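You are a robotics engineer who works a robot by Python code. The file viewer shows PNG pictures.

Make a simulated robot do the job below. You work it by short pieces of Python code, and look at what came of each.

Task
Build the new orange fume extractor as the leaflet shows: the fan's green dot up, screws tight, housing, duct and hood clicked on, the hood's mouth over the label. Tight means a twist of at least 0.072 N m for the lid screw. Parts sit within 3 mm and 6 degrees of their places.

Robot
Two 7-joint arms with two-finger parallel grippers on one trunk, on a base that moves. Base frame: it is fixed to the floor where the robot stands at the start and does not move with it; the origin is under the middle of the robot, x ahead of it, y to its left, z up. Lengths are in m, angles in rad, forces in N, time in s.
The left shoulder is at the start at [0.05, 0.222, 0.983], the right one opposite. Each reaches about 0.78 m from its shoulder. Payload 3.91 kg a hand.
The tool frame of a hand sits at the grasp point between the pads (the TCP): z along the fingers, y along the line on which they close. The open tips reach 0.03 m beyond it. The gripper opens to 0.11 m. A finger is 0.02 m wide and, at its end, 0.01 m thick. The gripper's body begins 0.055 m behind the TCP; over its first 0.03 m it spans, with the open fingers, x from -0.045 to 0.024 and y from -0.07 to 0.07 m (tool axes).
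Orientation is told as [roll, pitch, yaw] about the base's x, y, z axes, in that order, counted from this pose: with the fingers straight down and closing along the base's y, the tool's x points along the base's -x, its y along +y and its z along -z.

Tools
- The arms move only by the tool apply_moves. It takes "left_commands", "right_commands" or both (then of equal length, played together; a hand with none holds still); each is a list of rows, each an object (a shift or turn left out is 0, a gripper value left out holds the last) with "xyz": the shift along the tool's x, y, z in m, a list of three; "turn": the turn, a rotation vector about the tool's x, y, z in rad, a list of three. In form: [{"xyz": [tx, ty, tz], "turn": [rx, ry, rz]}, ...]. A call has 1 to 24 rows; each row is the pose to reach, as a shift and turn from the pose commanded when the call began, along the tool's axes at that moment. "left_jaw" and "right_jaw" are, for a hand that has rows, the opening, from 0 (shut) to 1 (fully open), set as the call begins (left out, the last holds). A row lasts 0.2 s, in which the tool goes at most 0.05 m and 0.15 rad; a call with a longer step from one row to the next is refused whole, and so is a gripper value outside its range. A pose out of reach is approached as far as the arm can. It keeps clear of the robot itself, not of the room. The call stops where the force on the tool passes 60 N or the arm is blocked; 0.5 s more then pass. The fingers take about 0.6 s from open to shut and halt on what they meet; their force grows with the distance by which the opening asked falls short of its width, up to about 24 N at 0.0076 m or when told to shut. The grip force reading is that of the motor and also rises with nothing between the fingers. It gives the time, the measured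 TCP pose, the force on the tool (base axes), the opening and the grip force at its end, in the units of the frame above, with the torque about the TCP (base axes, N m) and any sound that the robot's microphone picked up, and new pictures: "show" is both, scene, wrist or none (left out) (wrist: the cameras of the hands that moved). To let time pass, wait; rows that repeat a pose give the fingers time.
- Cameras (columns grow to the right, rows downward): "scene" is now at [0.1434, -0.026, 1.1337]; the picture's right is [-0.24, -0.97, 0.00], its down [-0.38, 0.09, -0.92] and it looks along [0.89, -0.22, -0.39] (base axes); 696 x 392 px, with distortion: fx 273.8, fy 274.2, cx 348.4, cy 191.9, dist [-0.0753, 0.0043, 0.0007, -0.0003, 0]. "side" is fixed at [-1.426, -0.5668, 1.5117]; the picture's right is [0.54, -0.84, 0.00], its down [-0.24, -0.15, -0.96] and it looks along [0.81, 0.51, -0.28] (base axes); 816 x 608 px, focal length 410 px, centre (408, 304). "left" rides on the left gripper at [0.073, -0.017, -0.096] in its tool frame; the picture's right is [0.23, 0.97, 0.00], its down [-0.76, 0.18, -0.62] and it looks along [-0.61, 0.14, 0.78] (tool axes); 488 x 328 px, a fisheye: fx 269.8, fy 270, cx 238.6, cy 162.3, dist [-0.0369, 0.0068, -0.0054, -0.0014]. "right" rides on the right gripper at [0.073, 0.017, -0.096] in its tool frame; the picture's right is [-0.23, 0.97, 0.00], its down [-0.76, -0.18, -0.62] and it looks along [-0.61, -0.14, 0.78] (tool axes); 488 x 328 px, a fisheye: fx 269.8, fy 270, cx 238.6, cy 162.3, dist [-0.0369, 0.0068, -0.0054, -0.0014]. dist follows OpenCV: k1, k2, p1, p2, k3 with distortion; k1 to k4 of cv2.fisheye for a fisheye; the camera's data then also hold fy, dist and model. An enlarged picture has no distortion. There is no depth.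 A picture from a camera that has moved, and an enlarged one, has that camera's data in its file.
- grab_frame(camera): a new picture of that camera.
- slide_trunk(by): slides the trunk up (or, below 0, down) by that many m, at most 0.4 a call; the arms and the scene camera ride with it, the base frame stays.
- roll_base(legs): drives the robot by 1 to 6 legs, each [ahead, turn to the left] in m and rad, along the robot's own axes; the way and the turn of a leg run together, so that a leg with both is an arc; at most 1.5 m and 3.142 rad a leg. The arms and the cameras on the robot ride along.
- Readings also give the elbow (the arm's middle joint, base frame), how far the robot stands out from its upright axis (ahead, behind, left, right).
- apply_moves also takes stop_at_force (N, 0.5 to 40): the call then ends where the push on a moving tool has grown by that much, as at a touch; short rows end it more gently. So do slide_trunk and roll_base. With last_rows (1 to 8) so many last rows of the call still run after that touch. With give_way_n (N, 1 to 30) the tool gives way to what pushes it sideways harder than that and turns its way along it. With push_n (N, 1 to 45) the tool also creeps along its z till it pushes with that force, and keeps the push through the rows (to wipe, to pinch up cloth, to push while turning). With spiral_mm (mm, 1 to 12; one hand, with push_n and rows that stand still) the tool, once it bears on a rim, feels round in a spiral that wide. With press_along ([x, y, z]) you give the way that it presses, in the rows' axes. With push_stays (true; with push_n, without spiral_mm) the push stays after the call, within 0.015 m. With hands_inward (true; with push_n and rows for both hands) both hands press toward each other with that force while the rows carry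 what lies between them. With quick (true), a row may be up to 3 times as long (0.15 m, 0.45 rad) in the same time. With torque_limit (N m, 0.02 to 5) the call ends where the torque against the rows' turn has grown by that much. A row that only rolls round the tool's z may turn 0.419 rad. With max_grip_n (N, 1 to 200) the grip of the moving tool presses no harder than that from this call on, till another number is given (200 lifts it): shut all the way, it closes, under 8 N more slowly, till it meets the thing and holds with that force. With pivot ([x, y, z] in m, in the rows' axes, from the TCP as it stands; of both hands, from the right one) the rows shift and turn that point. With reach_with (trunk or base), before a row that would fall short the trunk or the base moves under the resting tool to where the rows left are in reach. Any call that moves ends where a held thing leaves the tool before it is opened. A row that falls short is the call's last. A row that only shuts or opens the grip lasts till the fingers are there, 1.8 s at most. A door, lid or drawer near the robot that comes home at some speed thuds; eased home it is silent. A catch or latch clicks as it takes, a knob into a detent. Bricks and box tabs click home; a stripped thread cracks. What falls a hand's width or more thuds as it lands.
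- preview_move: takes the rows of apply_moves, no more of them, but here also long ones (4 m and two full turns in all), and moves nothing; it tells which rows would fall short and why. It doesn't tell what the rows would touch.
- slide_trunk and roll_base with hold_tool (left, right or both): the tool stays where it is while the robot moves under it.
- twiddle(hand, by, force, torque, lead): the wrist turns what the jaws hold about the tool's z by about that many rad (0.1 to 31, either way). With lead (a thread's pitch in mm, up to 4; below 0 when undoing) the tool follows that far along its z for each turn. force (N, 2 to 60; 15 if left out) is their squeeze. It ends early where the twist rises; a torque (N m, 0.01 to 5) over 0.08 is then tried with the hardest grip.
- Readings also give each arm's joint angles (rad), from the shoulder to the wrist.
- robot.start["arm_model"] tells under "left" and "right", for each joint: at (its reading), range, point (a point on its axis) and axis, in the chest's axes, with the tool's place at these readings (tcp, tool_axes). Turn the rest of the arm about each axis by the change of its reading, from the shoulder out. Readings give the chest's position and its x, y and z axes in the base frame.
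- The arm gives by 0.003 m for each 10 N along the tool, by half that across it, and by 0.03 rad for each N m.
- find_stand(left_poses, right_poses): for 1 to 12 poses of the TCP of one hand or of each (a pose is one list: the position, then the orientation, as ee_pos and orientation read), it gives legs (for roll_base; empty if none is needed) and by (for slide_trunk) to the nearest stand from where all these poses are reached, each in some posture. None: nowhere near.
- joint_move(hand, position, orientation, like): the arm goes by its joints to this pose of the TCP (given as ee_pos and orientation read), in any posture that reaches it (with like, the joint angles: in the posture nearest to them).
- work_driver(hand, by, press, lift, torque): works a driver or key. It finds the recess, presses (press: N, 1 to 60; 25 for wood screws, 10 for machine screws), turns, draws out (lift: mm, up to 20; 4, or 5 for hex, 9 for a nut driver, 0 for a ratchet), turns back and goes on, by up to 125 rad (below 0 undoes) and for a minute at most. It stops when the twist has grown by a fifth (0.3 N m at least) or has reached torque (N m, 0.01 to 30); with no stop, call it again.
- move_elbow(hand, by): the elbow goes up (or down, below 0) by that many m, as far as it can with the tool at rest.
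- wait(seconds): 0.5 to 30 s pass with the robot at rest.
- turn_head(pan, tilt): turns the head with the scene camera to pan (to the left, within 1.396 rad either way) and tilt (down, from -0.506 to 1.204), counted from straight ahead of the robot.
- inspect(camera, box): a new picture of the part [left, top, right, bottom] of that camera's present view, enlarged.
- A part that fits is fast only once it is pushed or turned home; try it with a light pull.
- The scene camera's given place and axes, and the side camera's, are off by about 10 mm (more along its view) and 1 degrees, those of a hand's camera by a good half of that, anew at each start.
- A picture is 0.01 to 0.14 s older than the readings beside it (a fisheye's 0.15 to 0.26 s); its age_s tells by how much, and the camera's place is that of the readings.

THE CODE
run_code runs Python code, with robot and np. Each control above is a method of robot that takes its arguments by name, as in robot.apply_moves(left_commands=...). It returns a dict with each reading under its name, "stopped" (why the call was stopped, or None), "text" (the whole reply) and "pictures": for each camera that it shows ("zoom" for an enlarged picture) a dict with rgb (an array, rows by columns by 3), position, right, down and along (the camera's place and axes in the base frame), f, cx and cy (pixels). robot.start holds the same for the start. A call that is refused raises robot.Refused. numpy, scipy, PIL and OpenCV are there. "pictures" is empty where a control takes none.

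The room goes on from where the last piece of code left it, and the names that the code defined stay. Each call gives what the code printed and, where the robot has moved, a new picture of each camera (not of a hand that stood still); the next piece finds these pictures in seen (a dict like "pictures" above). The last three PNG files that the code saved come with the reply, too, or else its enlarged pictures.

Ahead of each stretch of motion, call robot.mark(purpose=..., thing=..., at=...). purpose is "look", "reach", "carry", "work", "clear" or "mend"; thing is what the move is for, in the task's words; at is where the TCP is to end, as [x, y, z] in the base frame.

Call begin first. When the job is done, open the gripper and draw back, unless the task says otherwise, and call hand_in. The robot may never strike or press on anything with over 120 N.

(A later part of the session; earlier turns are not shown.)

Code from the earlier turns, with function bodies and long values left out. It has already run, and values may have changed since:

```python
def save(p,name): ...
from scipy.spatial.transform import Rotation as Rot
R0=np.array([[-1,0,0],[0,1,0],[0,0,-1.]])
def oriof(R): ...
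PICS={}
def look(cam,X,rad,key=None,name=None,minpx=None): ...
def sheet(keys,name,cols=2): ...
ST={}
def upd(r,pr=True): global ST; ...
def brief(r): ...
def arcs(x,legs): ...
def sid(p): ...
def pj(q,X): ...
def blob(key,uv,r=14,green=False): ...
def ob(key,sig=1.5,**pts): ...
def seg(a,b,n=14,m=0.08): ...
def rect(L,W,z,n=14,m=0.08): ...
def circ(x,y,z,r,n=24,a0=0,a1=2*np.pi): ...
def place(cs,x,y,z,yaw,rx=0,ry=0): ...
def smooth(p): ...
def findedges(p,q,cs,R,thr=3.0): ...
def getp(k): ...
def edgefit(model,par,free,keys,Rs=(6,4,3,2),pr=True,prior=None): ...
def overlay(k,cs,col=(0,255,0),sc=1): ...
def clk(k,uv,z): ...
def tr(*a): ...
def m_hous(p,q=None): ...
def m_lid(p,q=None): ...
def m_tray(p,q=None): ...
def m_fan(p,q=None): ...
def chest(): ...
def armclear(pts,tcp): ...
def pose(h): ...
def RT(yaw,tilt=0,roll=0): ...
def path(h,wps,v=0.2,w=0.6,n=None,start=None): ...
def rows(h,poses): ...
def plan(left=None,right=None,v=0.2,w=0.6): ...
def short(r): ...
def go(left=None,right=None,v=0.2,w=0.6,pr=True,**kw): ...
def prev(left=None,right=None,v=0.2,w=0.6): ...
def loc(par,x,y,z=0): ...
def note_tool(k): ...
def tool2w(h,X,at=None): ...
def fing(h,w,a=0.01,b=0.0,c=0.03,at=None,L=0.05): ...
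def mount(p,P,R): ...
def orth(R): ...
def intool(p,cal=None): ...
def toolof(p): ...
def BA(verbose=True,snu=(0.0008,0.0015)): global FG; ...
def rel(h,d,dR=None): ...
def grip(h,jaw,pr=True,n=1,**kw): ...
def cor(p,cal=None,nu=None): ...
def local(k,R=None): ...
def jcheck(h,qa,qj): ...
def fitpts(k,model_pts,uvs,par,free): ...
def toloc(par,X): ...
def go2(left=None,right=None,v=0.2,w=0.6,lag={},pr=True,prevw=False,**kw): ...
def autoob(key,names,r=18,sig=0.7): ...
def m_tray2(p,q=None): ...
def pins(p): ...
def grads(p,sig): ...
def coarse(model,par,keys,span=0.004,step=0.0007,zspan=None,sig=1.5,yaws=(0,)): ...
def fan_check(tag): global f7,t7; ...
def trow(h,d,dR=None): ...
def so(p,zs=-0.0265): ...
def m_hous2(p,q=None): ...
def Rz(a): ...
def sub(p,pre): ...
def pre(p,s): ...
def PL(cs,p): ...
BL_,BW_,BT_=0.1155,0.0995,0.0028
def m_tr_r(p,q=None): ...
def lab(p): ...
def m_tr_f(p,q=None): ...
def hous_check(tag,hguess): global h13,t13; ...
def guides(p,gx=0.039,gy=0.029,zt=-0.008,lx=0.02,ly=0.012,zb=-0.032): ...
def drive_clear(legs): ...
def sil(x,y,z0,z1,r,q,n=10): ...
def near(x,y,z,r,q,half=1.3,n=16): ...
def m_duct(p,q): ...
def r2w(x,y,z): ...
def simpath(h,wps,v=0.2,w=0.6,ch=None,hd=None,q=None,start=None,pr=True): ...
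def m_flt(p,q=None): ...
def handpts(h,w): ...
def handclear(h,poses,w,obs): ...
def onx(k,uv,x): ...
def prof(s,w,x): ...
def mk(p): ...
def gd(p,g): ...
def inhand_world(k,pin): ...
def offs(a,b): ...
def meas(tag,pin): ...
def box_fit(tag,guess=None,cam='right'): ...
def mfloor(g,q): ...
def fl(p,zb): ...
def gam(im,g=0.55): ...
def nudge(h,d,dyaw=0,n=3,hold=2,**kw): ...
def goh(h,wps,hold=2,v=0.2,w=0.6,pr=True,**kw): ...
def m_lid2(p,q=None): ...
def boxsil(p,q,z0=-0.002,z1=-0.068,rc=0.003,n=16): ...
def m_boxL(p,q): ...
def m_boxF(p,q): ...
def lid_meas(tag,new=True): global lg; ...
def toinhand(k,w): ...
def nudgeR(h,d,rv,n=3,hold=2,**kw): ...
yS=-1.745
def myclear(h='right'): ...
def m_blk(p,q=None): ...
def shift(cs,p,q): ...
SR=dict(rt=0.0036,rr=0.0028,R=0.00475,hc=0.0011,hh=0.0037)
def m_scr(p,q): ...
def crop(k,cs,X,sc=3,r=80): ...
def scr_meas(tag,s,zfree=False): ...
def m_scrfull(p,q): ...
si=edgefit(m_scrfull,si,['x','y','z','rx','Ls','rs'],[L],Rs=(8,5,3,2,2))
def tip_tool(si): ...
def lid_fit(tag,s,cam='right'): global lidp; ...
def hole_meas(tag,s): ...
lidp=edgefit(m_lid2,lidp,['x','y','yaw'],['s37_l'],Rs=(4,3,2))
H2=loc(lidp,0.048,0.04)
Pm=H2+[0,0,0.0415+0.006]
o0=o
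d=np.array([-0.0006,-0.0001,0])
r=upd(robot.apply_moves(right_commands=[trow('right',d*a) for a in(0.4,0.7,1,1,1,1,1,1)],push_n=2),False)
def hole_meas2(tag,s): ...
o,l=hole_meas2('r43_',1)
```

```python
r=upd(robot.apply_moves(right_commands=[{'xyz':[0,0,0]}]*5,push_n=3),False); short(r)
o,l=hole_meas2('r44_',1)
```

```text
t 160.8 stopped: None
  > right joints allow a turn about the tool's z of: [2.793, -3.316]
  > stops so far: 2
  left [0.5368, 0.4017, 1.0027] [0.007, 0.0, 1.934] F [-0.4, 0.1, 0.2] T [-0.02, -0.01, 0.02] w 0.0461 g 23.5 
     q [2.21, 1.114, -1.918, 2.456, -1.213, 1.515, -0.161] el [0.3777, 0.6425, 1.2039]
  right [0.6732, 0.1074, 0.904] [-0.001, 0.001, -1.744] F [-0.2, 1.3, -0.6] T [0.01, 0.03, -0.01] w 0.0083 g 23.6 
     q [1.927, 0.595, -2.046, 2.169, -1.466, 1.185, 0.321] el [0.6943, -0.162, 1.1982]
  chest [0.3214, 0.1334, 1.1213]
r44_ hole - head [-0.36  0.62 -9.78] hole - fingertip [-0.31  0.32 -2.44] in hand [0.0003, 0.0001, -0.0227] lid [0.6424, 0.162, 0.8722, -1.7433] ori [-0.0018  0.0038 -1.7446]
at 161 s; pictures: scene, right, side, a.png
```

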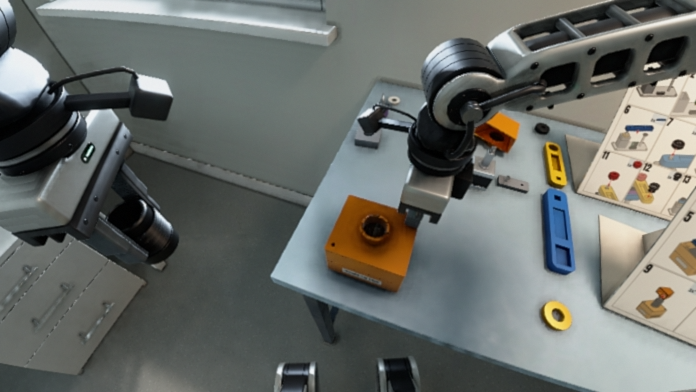

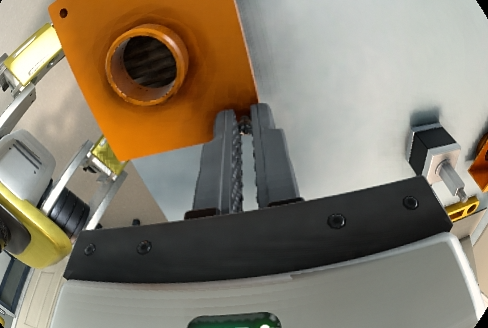

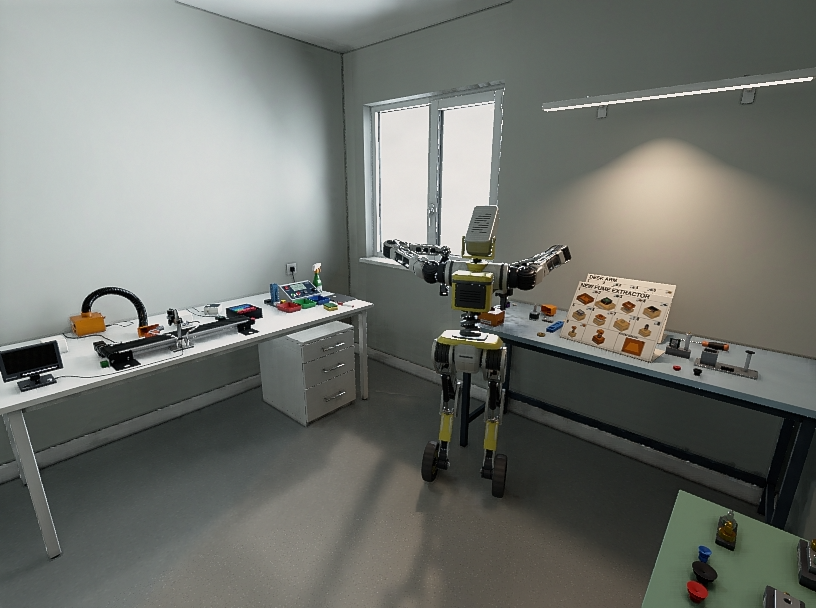

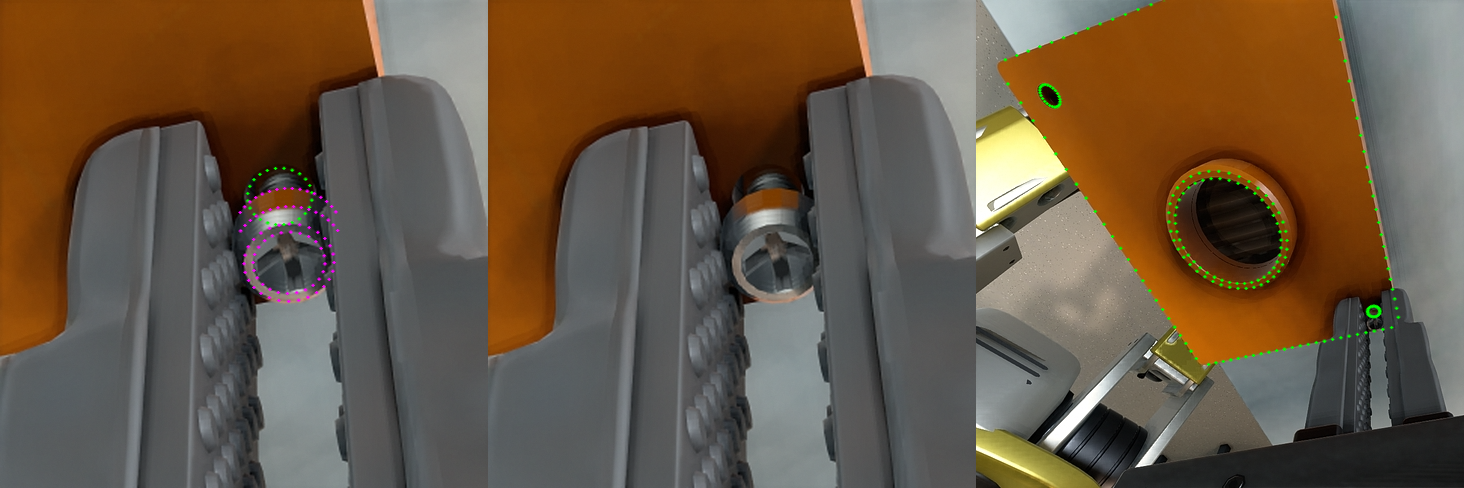

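```python
grip('right',0.155,n=2)
def head_meas(tag,s,zs=np.arange(0.003,0.012,0.0002),show=True):
    """height of the head's top over the lid, taking the screw to stand on the hole's axis"""
    l,ks=lid_fit(tag,s); Hh=loc(l,s*0.048,s*0.0399); p=PICS[ks[0]]; q=cor(p)
    g=dict(SR,x=Hh[0],y=Hh[1],z=Hh[2]+0.007,yaw=0)
    g=coarse(m_scr,g,[ks[0]],span=0.003,step=0.0002,zspan=0.00001,sig=0.8); g=edgefit(m_scr,g,['x','y'],[ks[0]],Rs=(3,2,2),pr=False)
    v=np.array([g['x'],g['y'],g['z']])-q['position']; t=(Hh[:2]-q['position'][:2])@v[:2]/(v[:2]@v[:2]); X=q['position']+t*v
    g.update(zip('xyz',X)); g=edgefit(m_scr,g,['x','y'],[ks[0]],Rs=(2,2),pr=False); gz=edgefit(m_scr,g,['x','y','z'],[ks[0]],Rs=(2,2),pr=False)
    Pt,Rt=toolof(ks[0]); ft=Pt+0.03*Rt[:,2]
    print(tag,'head top over lid',round(1000*(X[2]-Hh[2]),2),'(by size',round(1000*(gz['z']-Hh[2]),2),') side off',(1000*(X-Hh)[:2]).round(2),'hole - fingertip',(1000*(Hh-ft)).round(2),'lid',[round(float(l[k]),4) for k in('x','y','z','yaw')],'ori',oriof(Rt))
    if show: sheet([overlay(ks[0],lambda q:m_scr(g,q)),ks[0],overlay(ks[2],m_lid2(l))],'a.png',3)
    return X[2]-Hh[2],Hh-ft,l
hh_,o,l=head_meas('r45_',1)
```

```text
t 161.6 stopped: None
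  > right joints allow a turn about the tool's z of: [2.793, -3.316]
  > stops so far: 2
  left [0.5369, 0.4017, 1.0027] [0.007, 0.0, 1.934] F [-0.4, -0.6, -0.1] T [-0.01, 0.0, 0.03] w 0.0461 g 24.3 
     q [2.21, 1.114, -1.918, 2.456, -1.213, 1.515, -0.161] el [0.3777, 0.6425, 1.2039]
  right [0.6733, 0.1074, 0.9041] [0.001, 0.001, -1.744] F [-0.8, -0.3, 0.1] T [-0.02, 0.02, 0.04] w 0.0169 g 0.1 
     q [1.929, 0.593, -2.046, 2.169, -1.468, 1.187, 0.323] el [0.6954, -0.1641, 1.2017]
  chest [0.3214, 0.1334, 1.1213]
r45_ head top over lid 7.36 (by size 7.71 ) side off [-0.12  0.05] hole - fingertip [-0.21  0.03 -2.11] lid [0.6425, 0.1617, 0.8726, -1.7414] ori [-0.0006  0.0027 -1.7444]
at 162 s; pictures: scene, right, side, a.png
```

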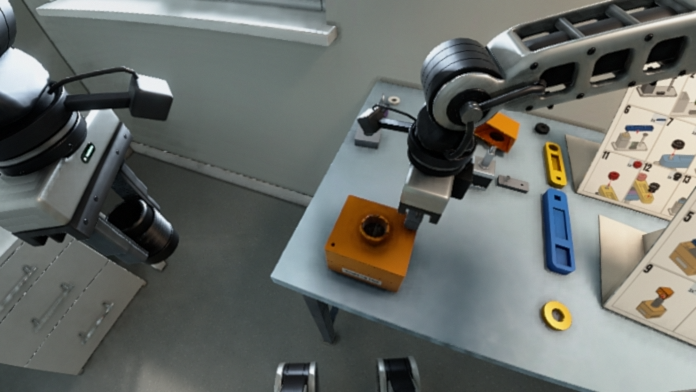

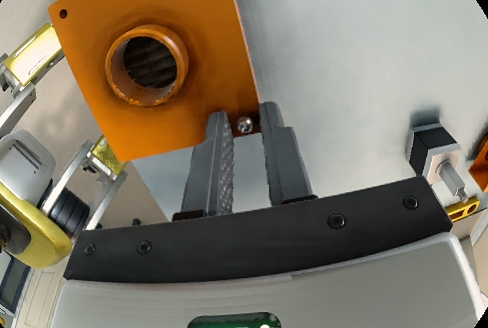

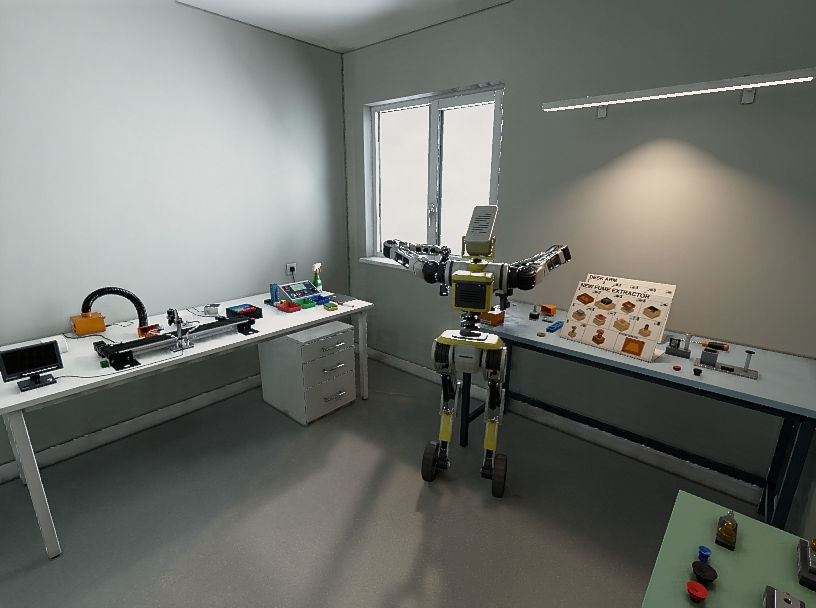

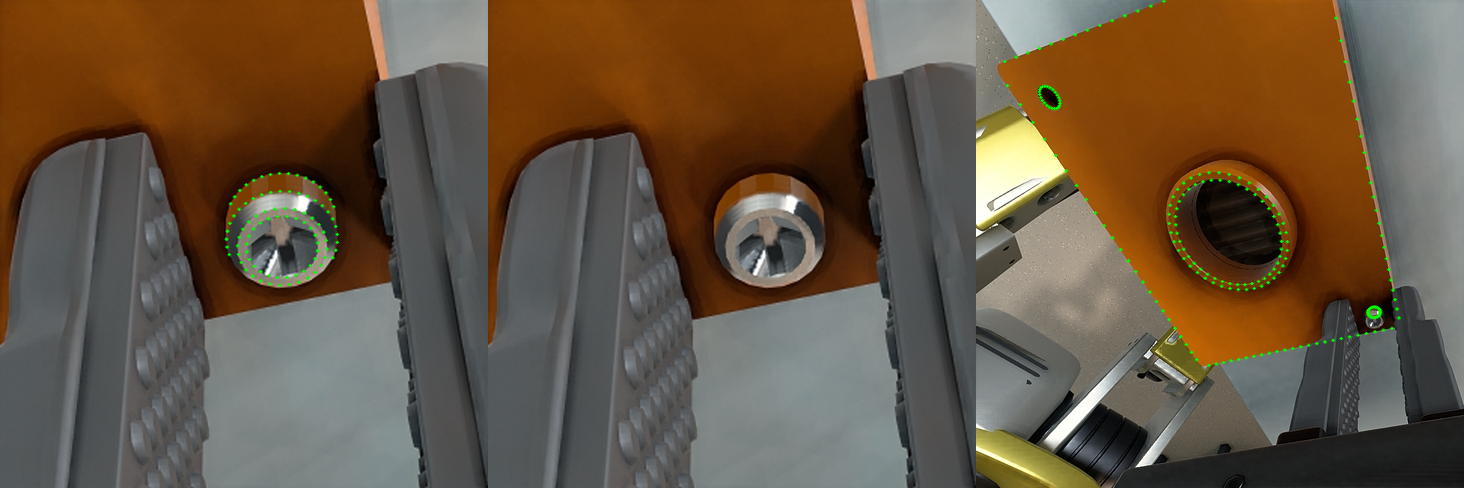

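```python
r=upd(robot.twiddle(hand='right',by=6.3,force=15,lead=0.8),False); short(r)
hh_,o,l=head_meas('r46_',1)
```

```text
t 185.6 stopped: None
  > stops so far: 2
  > fingers rolled: 6.301
  > strokes: 4
  left [0.5368, 0.4017, 1.0027] [0.007, 0.0, 1.934] F [0.9, -1.0, 0.0] T [0.0, -0.02, 0.02] w 0.046 g 23.9 
     q [2.196, 1.115, -1.929, 2.463, -1.234, 1.503, -0.157] el [0.3776, 0.6412, 1.2085]
  right [0.6728, 0.1061, 0.9034] [0.003, -0.002, -1.767] F [-0.2, 0.2, -0.5] T [-0.02, 0.0, 0.03] w 0.0151 g 0.0 
     q [1.592, 0.672, -1.707, 2.169, -1.632, 1.463, 0.358] el [0.6964, -0.1794, 1.1269]
  chest [0.3207, 0.1335, 1.1246]
r46_ head top over lid 6.57 (by size 6.92 ) side off [-0.18  0.07] hole - fingertip [ 0.89  0.82 -1.52] lid [0.6425, 0.1602, 0.8733, -1.7304] ori [ 0.0037 -0.0023 -1.7648]
at 186 s; pictures: scene, side, a.png
```

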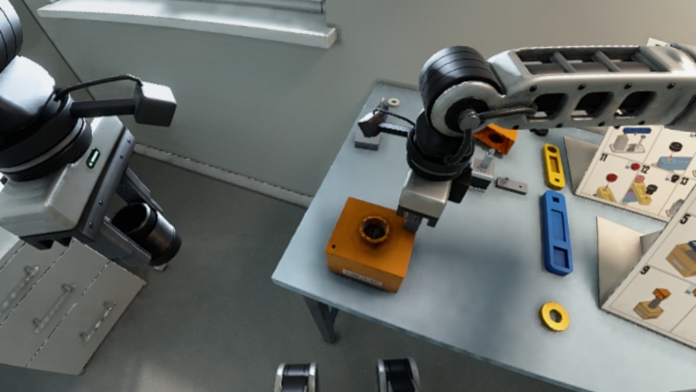

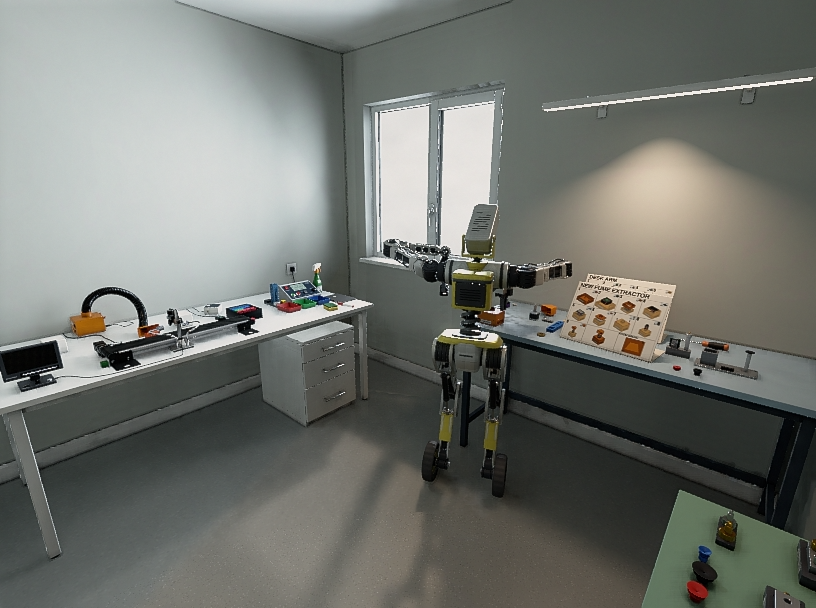

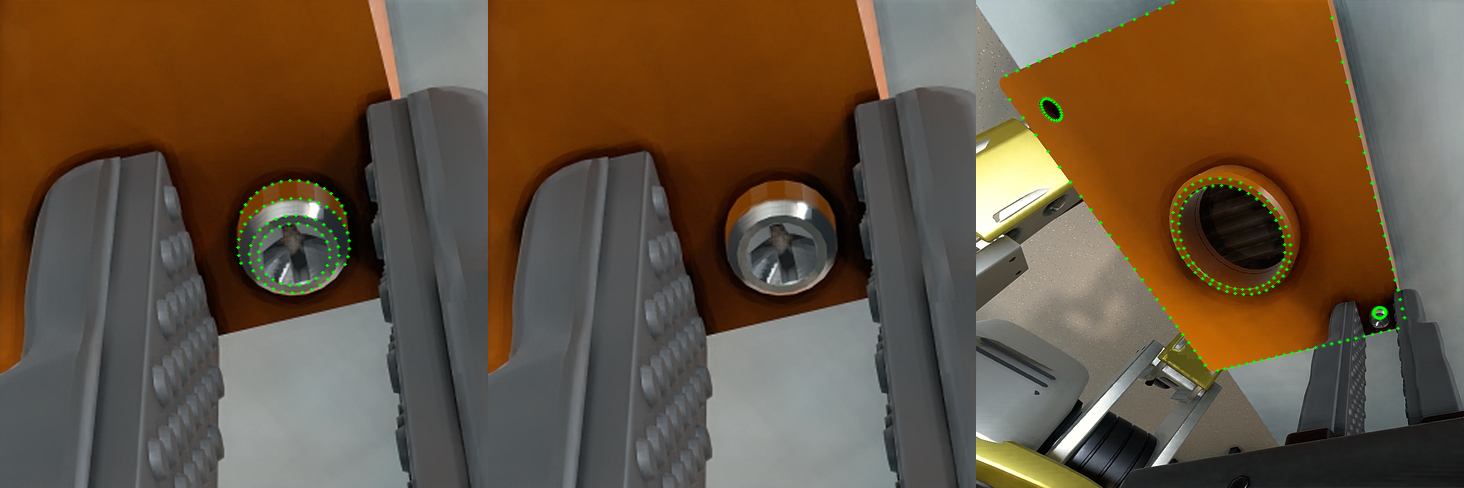

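```python
def scene_box(tag):
    global lidp
    look('scene',loc(lidp,0,0,-0.015),0.085,tag); b=dict(lidp,z=0.868)
    mb=lambda p,q:boxsil(p,q)+PL([seg((-BL_/2,-BW_/2,-0.035),(BL_/2,-BW_/2,-0.035),24,0.05)],p)+lab(dict(p,z=p['z']-0.035))+m_lid2(dict(lidp,x=p['x'],y=p['y'],yaw=p['yaw'],z=0.8711))
    b=coarse(mb,b,[tag],span=0.004,step=0.0005,zspan=0.00001,yaws=(-0.03,-0.015,0,0.015,0.03)); b=edgefit(mb,b,['x','y','yaw'],[tag],Rs=(4,3,2),pr=False)
    lidp.update(x=b['x'],y=b['y'],yaw=b['yaw']); print('box by head camera',[round(float(b[k]),4) for k in('x','y','yaw')]); save(overlay(tag,lambda q:mb(b,q)),'b.png')
scene_box('s46'); print(myclear())
r=upd(robot.twiddle(hand='right',by=18.0,force=15,lead=0.3),False); short(r); print(myclear())
scene_box('s47'); hh_,o,l=head_meas('r47_',1)
```

```text
box by head camera [0.6436, 0.1601, -1.7293]
0.11152178321789939
t 245.3 stopped: None
  > stops so far: 2
  > fingers rolled: 17.994
  > strokes: 8
  left [0.5369, 0.4017, 1.0027] [0.007, 0.0, 1.934] F [-0.8, -0.3, -0.8] T [0.0, -0.01, -0.01] w 0.046 g 23.9 
     q [2.197, 1.115, -1.929, 2.463, -1.234, 1.503, -0.157] el [0.3776, 0.6412, 1.2085]
  right [0.6723, 0.1045, 0.9052] [0.006, -0.014, -0.935] F [0.5, -0.1, 0.1] T [0.01, 0.02, 0.02] w 0.015 g 0.0 
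     q [1.274, 0.668, -1.372, 2.178, -1.766, 1.721, -0.501] el [0.6915, -0.1811, 1.0566]
  chest [0.3207, 0.1335, 1.1246]
0.08483373269668307
box by head camera [0.6437, 0.1584, -1.7507]
r47_ head top over lid 5.07 (by size 4.48 ) side off [-0.05 -0.03] hole - fingertip [-0.23  0.54 -1.37] lid [0.6432, 0.1592, 0.8727, -1.7534] ori [ 0.0055 -0.0125 -0.9341]
at 245 s; pictures: scene, right, side, b.png, a.png
```

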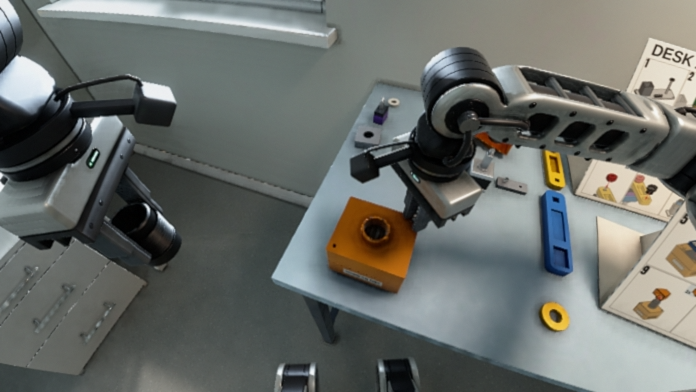

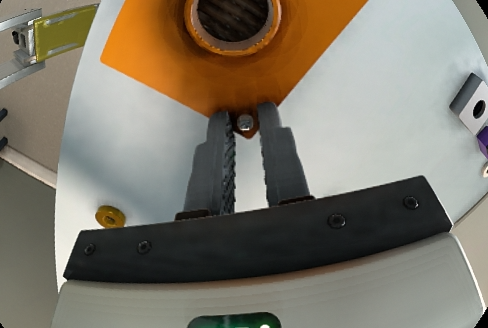

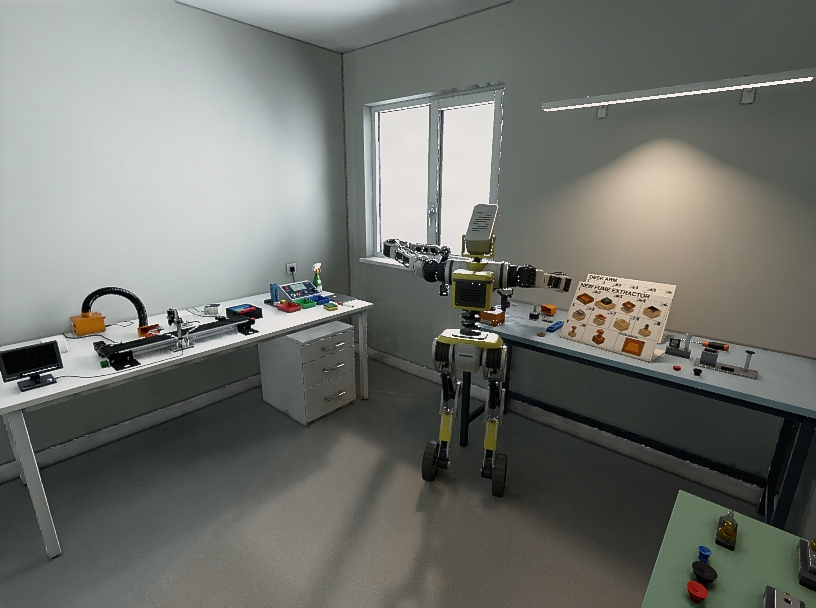

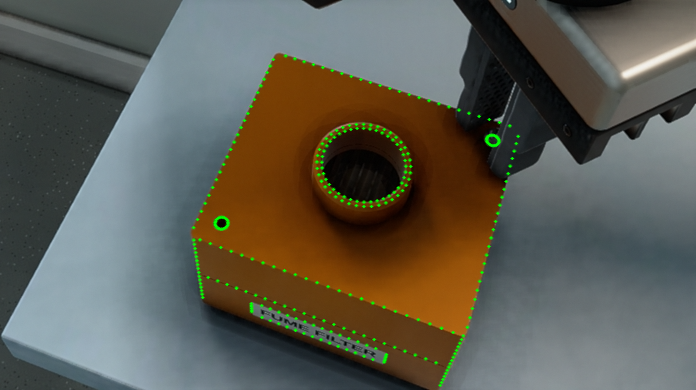

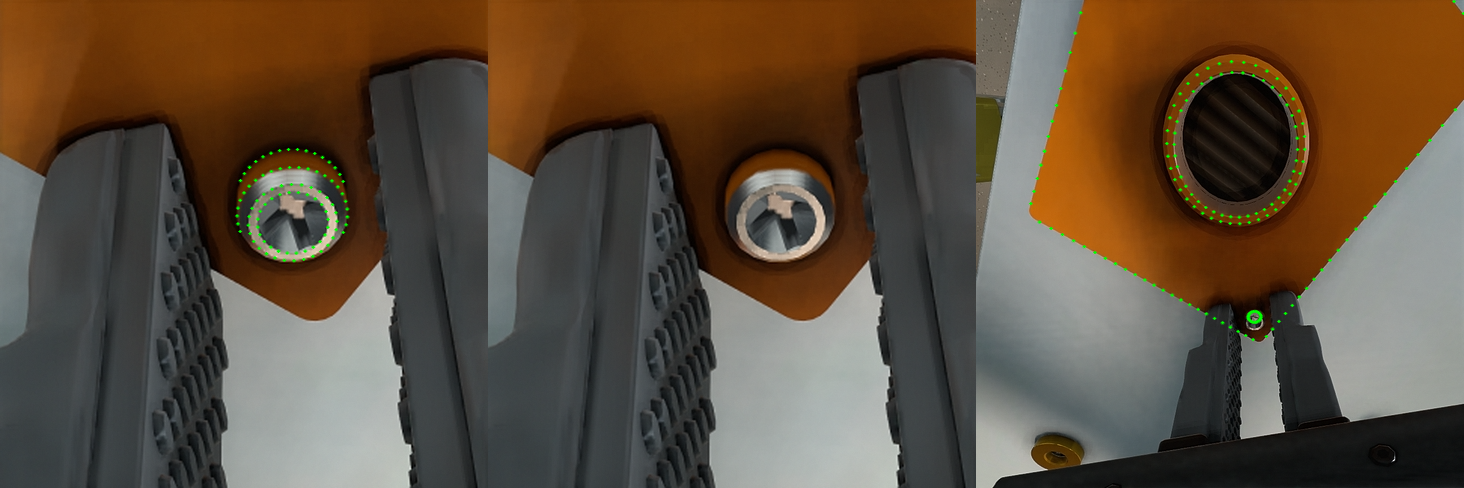

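```python
import inspect as _i
print(pose('right'), pose('left'))
print(ST.keys())
```

```text
(array([0.6723, 0.1045, 0.9052]), array([[-0.5938,  0.8045,  0.0131],
       [ 0.8045,  0.5939, -0.0077],
       [-0.014 ,  0.006 , -0.9999]])) (array([0.5369, 0.4017, 1.0027]), array([[ 0.3553, -0.9347, -0.0065],
       [-0.9348, -0.3553, -0.0025],
       [-0.    ,  0.007 , -1.    ]]))
dict_keys(['stopped', 'text', 'time', 'left_ee_pos', 'left_orientation', 'left_ft_force', 'left_ft_torque', 'left_grip_width', 'left_grasp_force', 'left_joint angles', 'left_elbow', 'right_ee_pos', 'right_orientation', 'right_ft_force', 'right_ft_torque', 'right_grip_width', 'right_grasp_force', 'right_joint angles', 'right_elbow', 'trunk travel left (down, up)', 'robot x, y, heading', 'stands out', 'chest position', 'chest axes', 'head pan, tilt', 'arm_model', 'stops so far', 'stopped in leg 2', "left joints allow a turn about the tool's z of", 'left_mean force', 'right_mean force', "right joints allow a turn about the tool's z of", 'stopped in row 3 (right hand)', 'stopped in row 4 (left hand)', 'heard', 'stopped in row 7 (right hand)', 'stopped in row 4 (right hand)', 'stopped in leg 3', 'stopped in row 6 (right hand)', 'stopped in row 5 (right hand)', 'fingers rolled', 'strokes'])
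at 245 s; pictures: none, as the robot has not moved
```

```python
print([k for k in PICS if 'leaf' in k.lower() or 'lf' in k.lower()])
print(list(PICS.keys())[:60])
r=robot.grab_frame(camera='scene'); save(r['pictures']['scene']['rgb'],'s.png')
r=robot.grab_frame(camera='side'); save(r['pictures']['side']['rgb'],'sd.png')
```

```text
['r0_leaf', 'lf_a0', 'lf_b0', 'lf_a2', 'lf_b2', 'r3_leaf']
['zA', 'zB', 'zF', 'zR', 'zL', 'zC', 'zS2', 's0_hous', 's0_lid', 'l0_hous', 'l0_lid', 'r0_ring', 'r0_leaf', 's1_fan', 'r1_fan', 's1_lid', 'r1_lid', 's1_hous', 'r1_hous', 's1_hepa', 'r1_hepa', 's1_tray', 'r1_tray', 's1_hood', 'r1_hood', 's1_scr', 'r1_scr', 'l1_lid', 'l1_hous', 'l1_hepa', 'l1_scr', 'l1_hood', 's1', 's0', 'lf_a0', 'lf_b0', 'rf_a0', 'rf_b0', 'l2_fan', 'l2_lid', 'lf_a2', 'lf_b2', 'rf_a2', 'rf_b2', 'l3_fan', 'r3_hepa', 'r3_hood', 'r3_scr', 'r3_leaf', 'r4_tray', 'r4_hood', 'r5_tray', 'r6_tray', 's6_tray', 'l6_tray', 'l7_all', 'l7_fan', 'l7_a', 'l7_b', 'r7_hous']
at 245 s; pictures: s.png, sd.png
```

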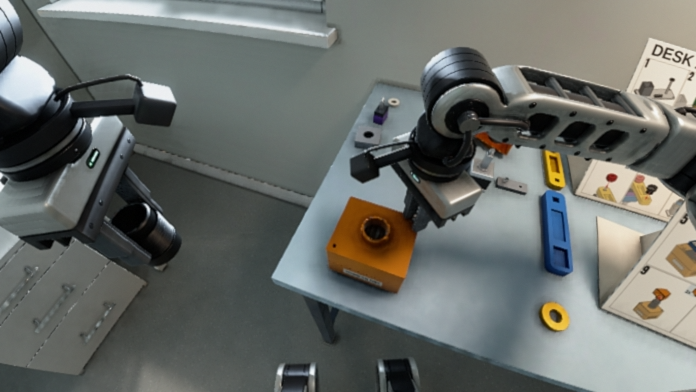

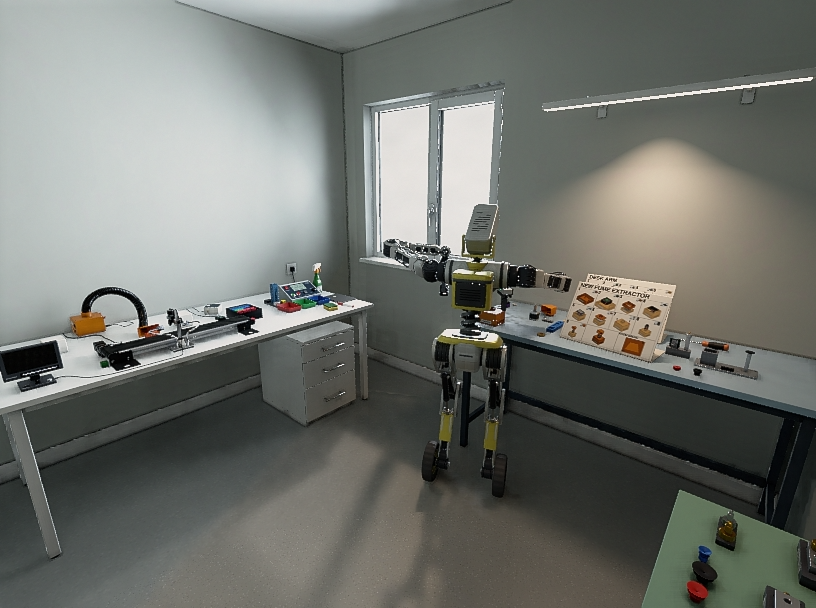

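```python
save(PICS['r0_leaf'],'a.png'); save(PICS['r3_leaf'],'b.png'); save(PICS['zA'],'c.png')
```

```text
at 245 s; pictures: a.png, b.png, c.png
```

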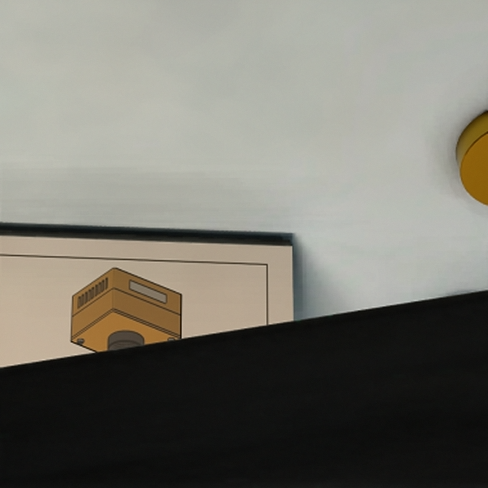

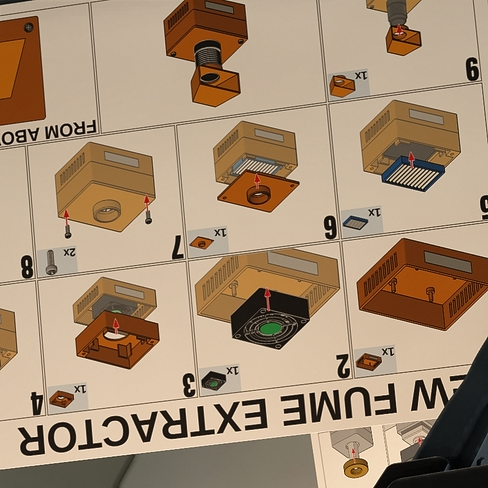

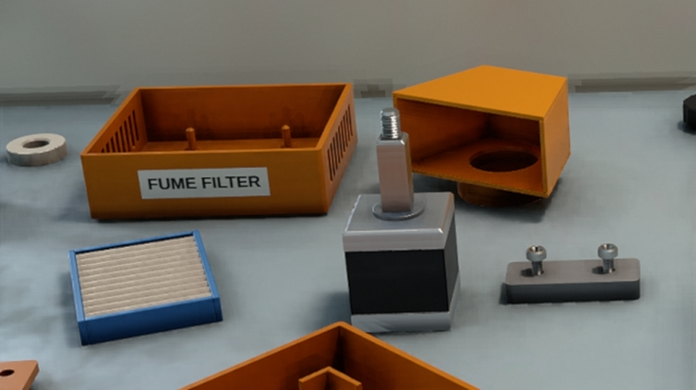

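```python
robot.mark(purpose='work',thing='lid screw',at=[0.6723,0.1045,0.905])
print(myclear())
r=upd(robot.move_elbow(hand='right',by=0.1),False); short(r); print(myclear())
hh,o,l=head_meas('h1a',1)
```

```text
0.08483373269668307
t 246.6 stopped: None
  > stops so far: 2
  left [0.5367, 0.4018, 1.0024] [0.007, 0.0, 1.934] F [-1.0, -0.7, -0.1] T [0.0, -0.04, 0.0] w 0.046 g 24.4 
     q [2.189, 1.115, -1.936, 2.466, -1.244, 1.497, -0.155] el [0.3807, 0.6386, 1.2089]
  right [0.6721, 0.1046, 0.9051] [0.006, -0.014, -0.935] F [0.2, 0.0, 2.0] T [0.02, 0.02, 0.0] w 0.0153 g 0.0 
     q [1.719, 0.651, -1.857, 2.176, -1.593, 1.351, -0.461] el [0.7006, -0.1737, 1.1573]
  chest [0.3201, 0.1341, 1.1287]
0.13672906568440207
h1a head top over lid 5.1 (by size 4.37 ) side off [-0.05 -0.02] hole - fingertip [-0.07  0.55 -2.13] lid [0.6433, 0.1593, 0.8719, -1.753] ori [ 0.0046 -0.0118 -0.9348]
at 247 s; pictures: scene, side, a.png
```

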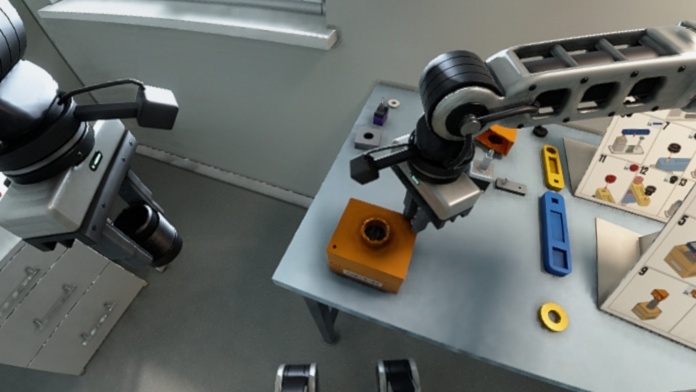

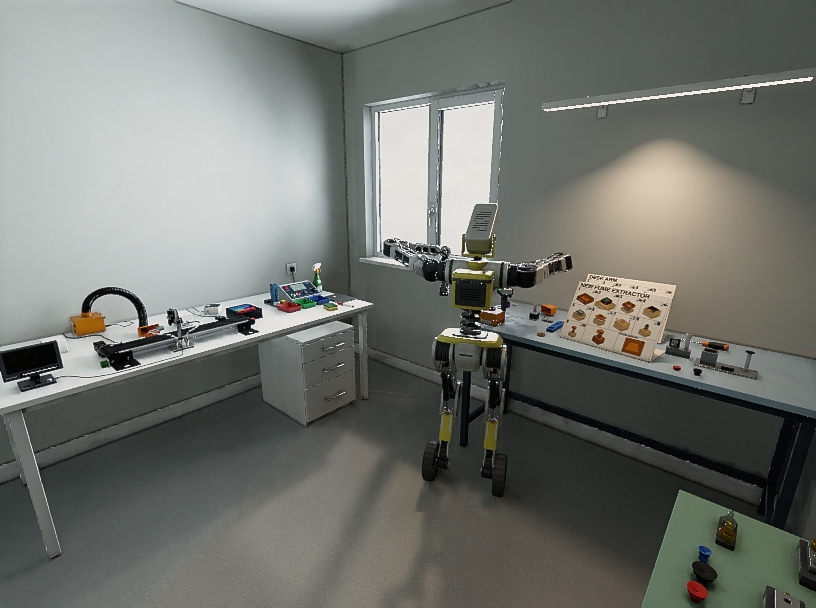

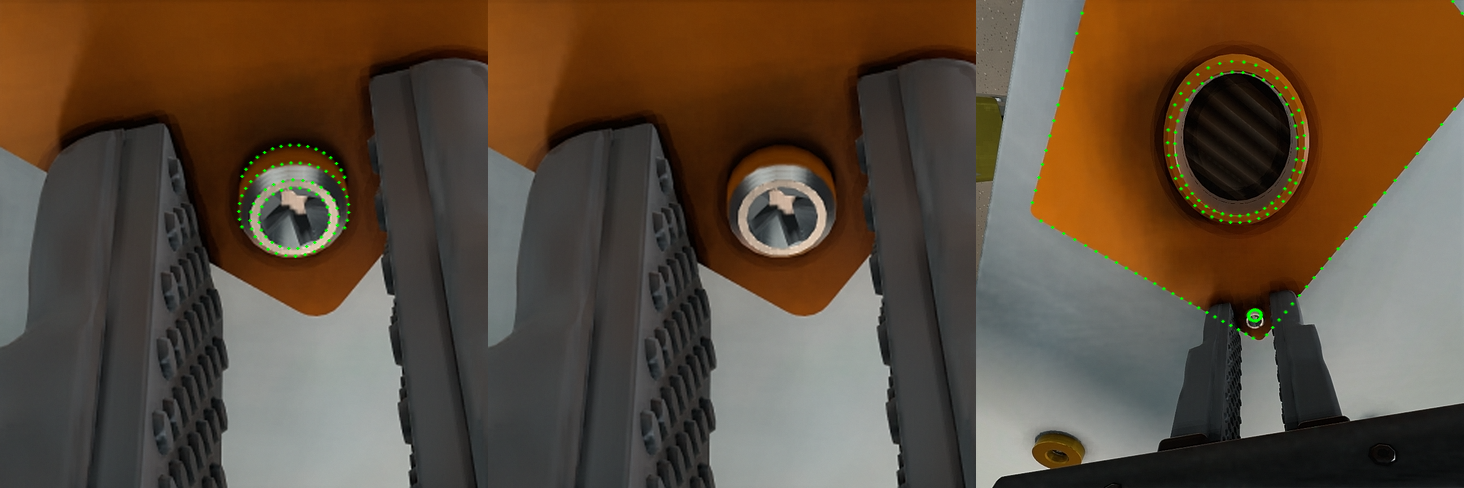

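```python
P,R=pose('right'); z=R[:,2]; rv=np.cross(z,[0,0,-1]); print(rv)
r=nudgeR('right',[0.0003,0.0003,-0.0011],rv,n=2,hold=2); short(r)
hh,o,l=head_meas('h1b',1)
```

```text
[0.0077 0.0131 0.    ]
t 247.5 stopped: None
  > right joints allow a turn about the tool's z of: [3.491, -2.443]
  > stops so far: 2
  left [0.5368, 0.4016, 1.0027] [0.005, -0.002, 1.935] F [0.3, 1.2, 0.0] T [-0.01, 0.0, -0.01] w 0.046 g 24.1 
     q [2.19, 1.115, -1.934, 2.466, -1.244, 1.497, -0.155] el [0.3807, 0.6386, 1.2089]
  right [0.6726, 0.1049, 0.905] [-0.002, -0.003, -0.934] F [1.8, -2.2, 2.5] T [-0.05, 0.0, -0.02] w 0.0153 g 0.1 
     q [1.716, 0.656, -1.852, 2.169, -1.585, 1.349, -0.473] el [0.6991, -0.1756, 1.1571]
  chest [0.32, 0.1341, 1.1286]
h1b head top over lid 5.12 (by size 4.34 ) side off [-0.01 -0.  ] hole - fingertip [-0.3   0.01 -1.14] lid [0.6425, 0.1594, 0.8728, -1.7538] ori [ 0.0001 -0.0012 -0.9354]
at 248 s; pictures: scene, side, a.png
```

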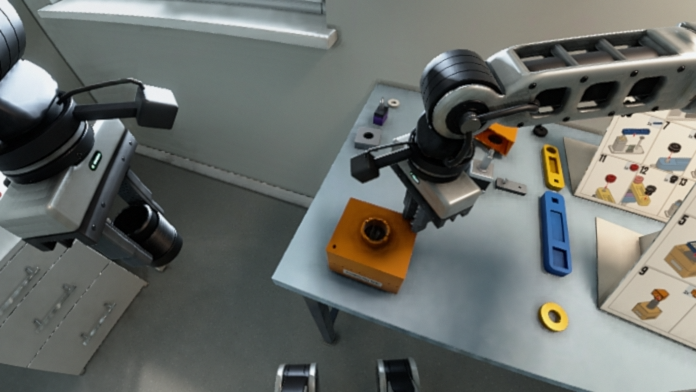

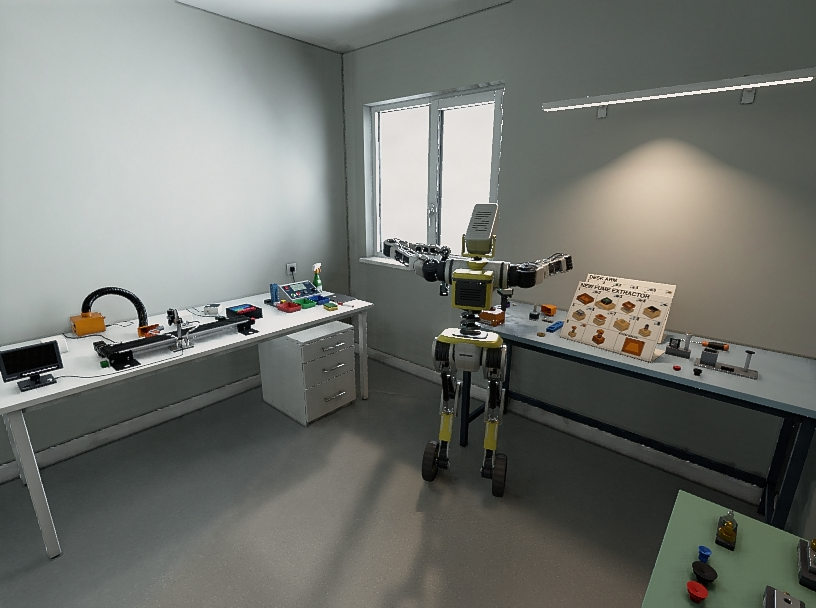

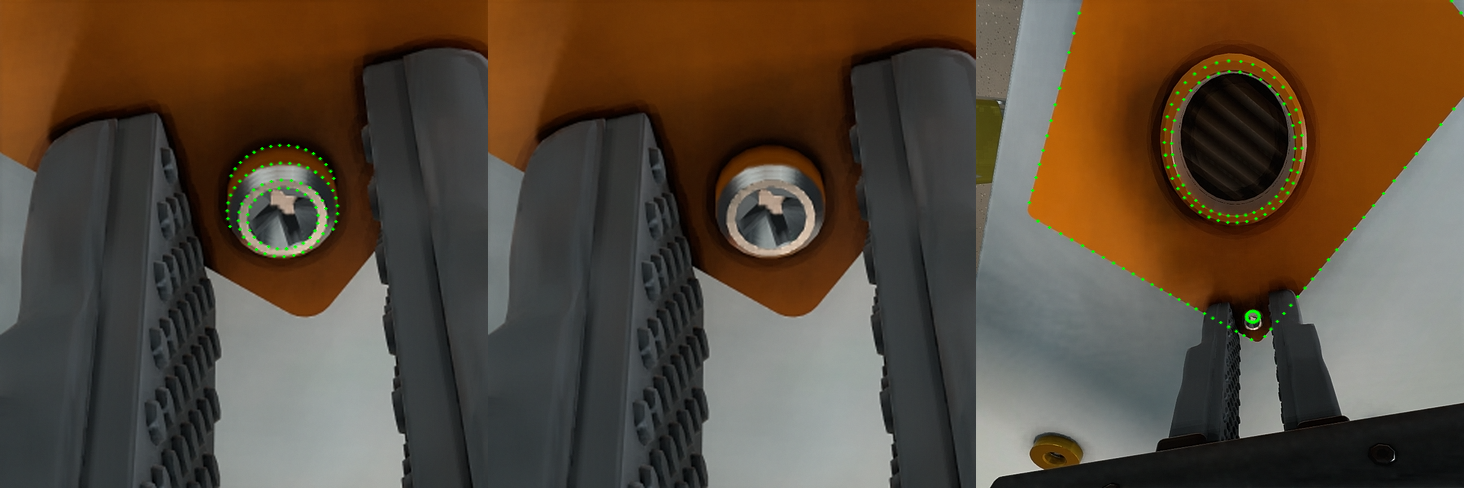

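```python
r=upd(robot.twiddle(hand='right',by=6.3,force=20,torque=0.1,lead=0.3),False); short(r); print(myclear())
hh,o,l=head_meas('h1c',1)
```

```text
t 266.1 stopped: None
  > stops so far: 2
  > fingers rolled: 6.283
  > strokes: 3
  left [0.5368, 0.4017, 1.0027] [0.006, -0.002, 1.934] F [-0.2, -0.1, -0.4] T [0.02, 0.02, 0.01] w 0.046 g 23.6 
     q [2.187, 1.115, -1.936, 2.466, -1.248, 1.496, -0.154] el [0.3782, 0.6451, 1.2075]
  right [0.6731, 0.1034, 0.9036] [0.0, -0.001, 2.209] F [0.1, 0.0, -0.2] T [0.01, -0.02, -0.01] w 0.015 g 0.1 
     q [1.208, 0.667, -1.312, 2.169, -1.789, 1.751, 2.615] el [0.6814, -0.1834, 1.0494]
  chest [0.3208, 0.1334, 1.1295]
0.08319154435156415
h1c head top over lid 3.81 (by size 5.03 ) side off [-0.31 -0.15] hole - fingertip [ 0.05  1.06 -1.89] lid [0.6436, 0.1598, 0.872, -1.7525] ori [ 0.0018 -0.0027  2.2106]
at 266 s; pictures: scene, right, side, a.png
```

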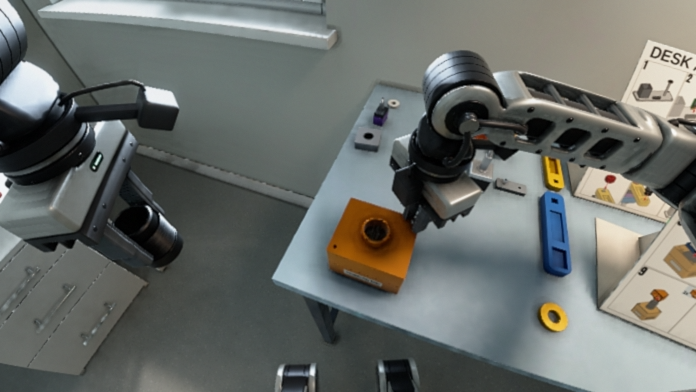

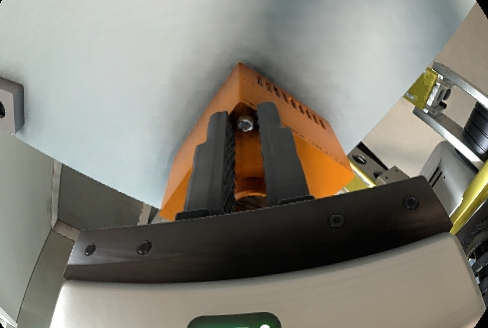

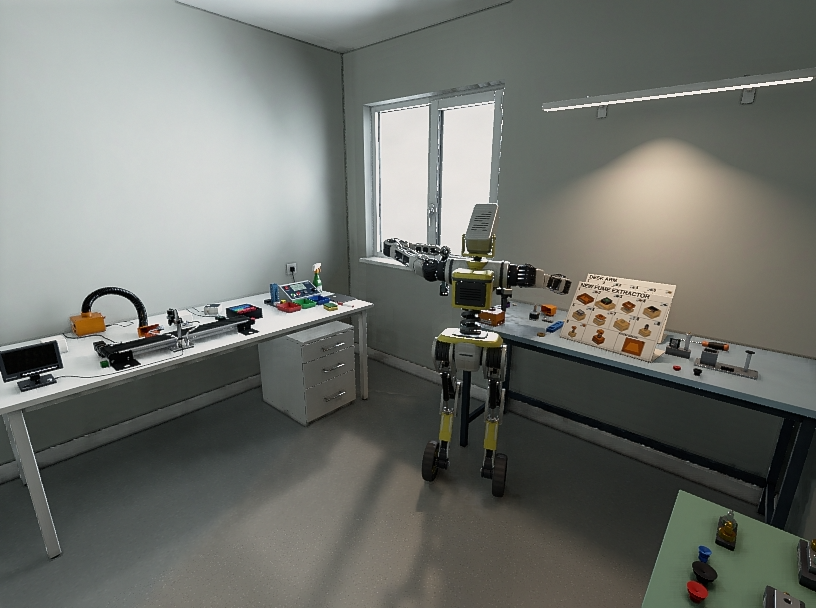

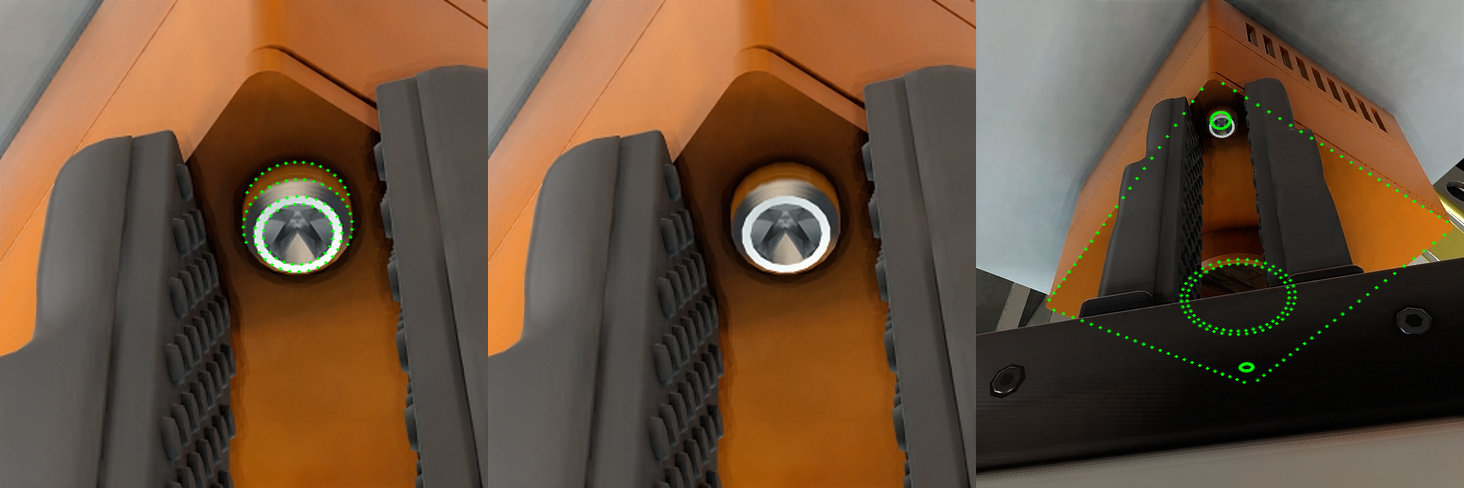

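```python
n=10
rw=[{'xyz':[0,0,0],'turn':[0,0,-3.1416*(i+1)/n]} for i in range(n)]
r=upd(robot.apply_moves(right_commands=rw+rw[-1:]*2),False); short(r); print(myclear())
hh,o,l=head_meas('h1d',1)
sheet(['h1bz','h1dz'],'b.png')
```

```text
t 268.6 stopped: None
  > right joints allow a turn about the tool's z of: [3.491, -2.443]
  > stops so far: 2
  left [0.5369, 0.4017, 1.0027] [0.006, -0.002, 1.934] F [-0.1, 0.3, 0.0] T [-0.04, 0.0, -0.03] w 0.046 g 23.7 
     q [2.187, 1.115, -1.937, 2.466, -1.25, 1.494, -0.154] el [0.3785, 0.6415, 1.2082]
  right [0.6727, 0.1036, 0.9037] [-0.001, -0.001, -0.93] F [-0.6, 1.0, -0.5] T [0.04, 0.01, -0.03] w 0.015 g 0.0 
     q [1.358, 0.684, -1.475, 2.171, -1.728, 1.634, -0.503] el [0.6923, -0.1852, 1.0796]
  chest [0.3208, 0.1334, 1.1297]
0.09020993769680136
h1d head top over lid 4.86 (by size 4.13 ) side off [-0.14 -0.07] hole - fingertip [ 0.36  0.49 -1.27] lid [0.6431, 0.159, 0.8729, -1.7487] ori [-0.0018 -0.0011 -0.9309]
at 269 s; pictures: scene, right, side, a.png, b.png
```

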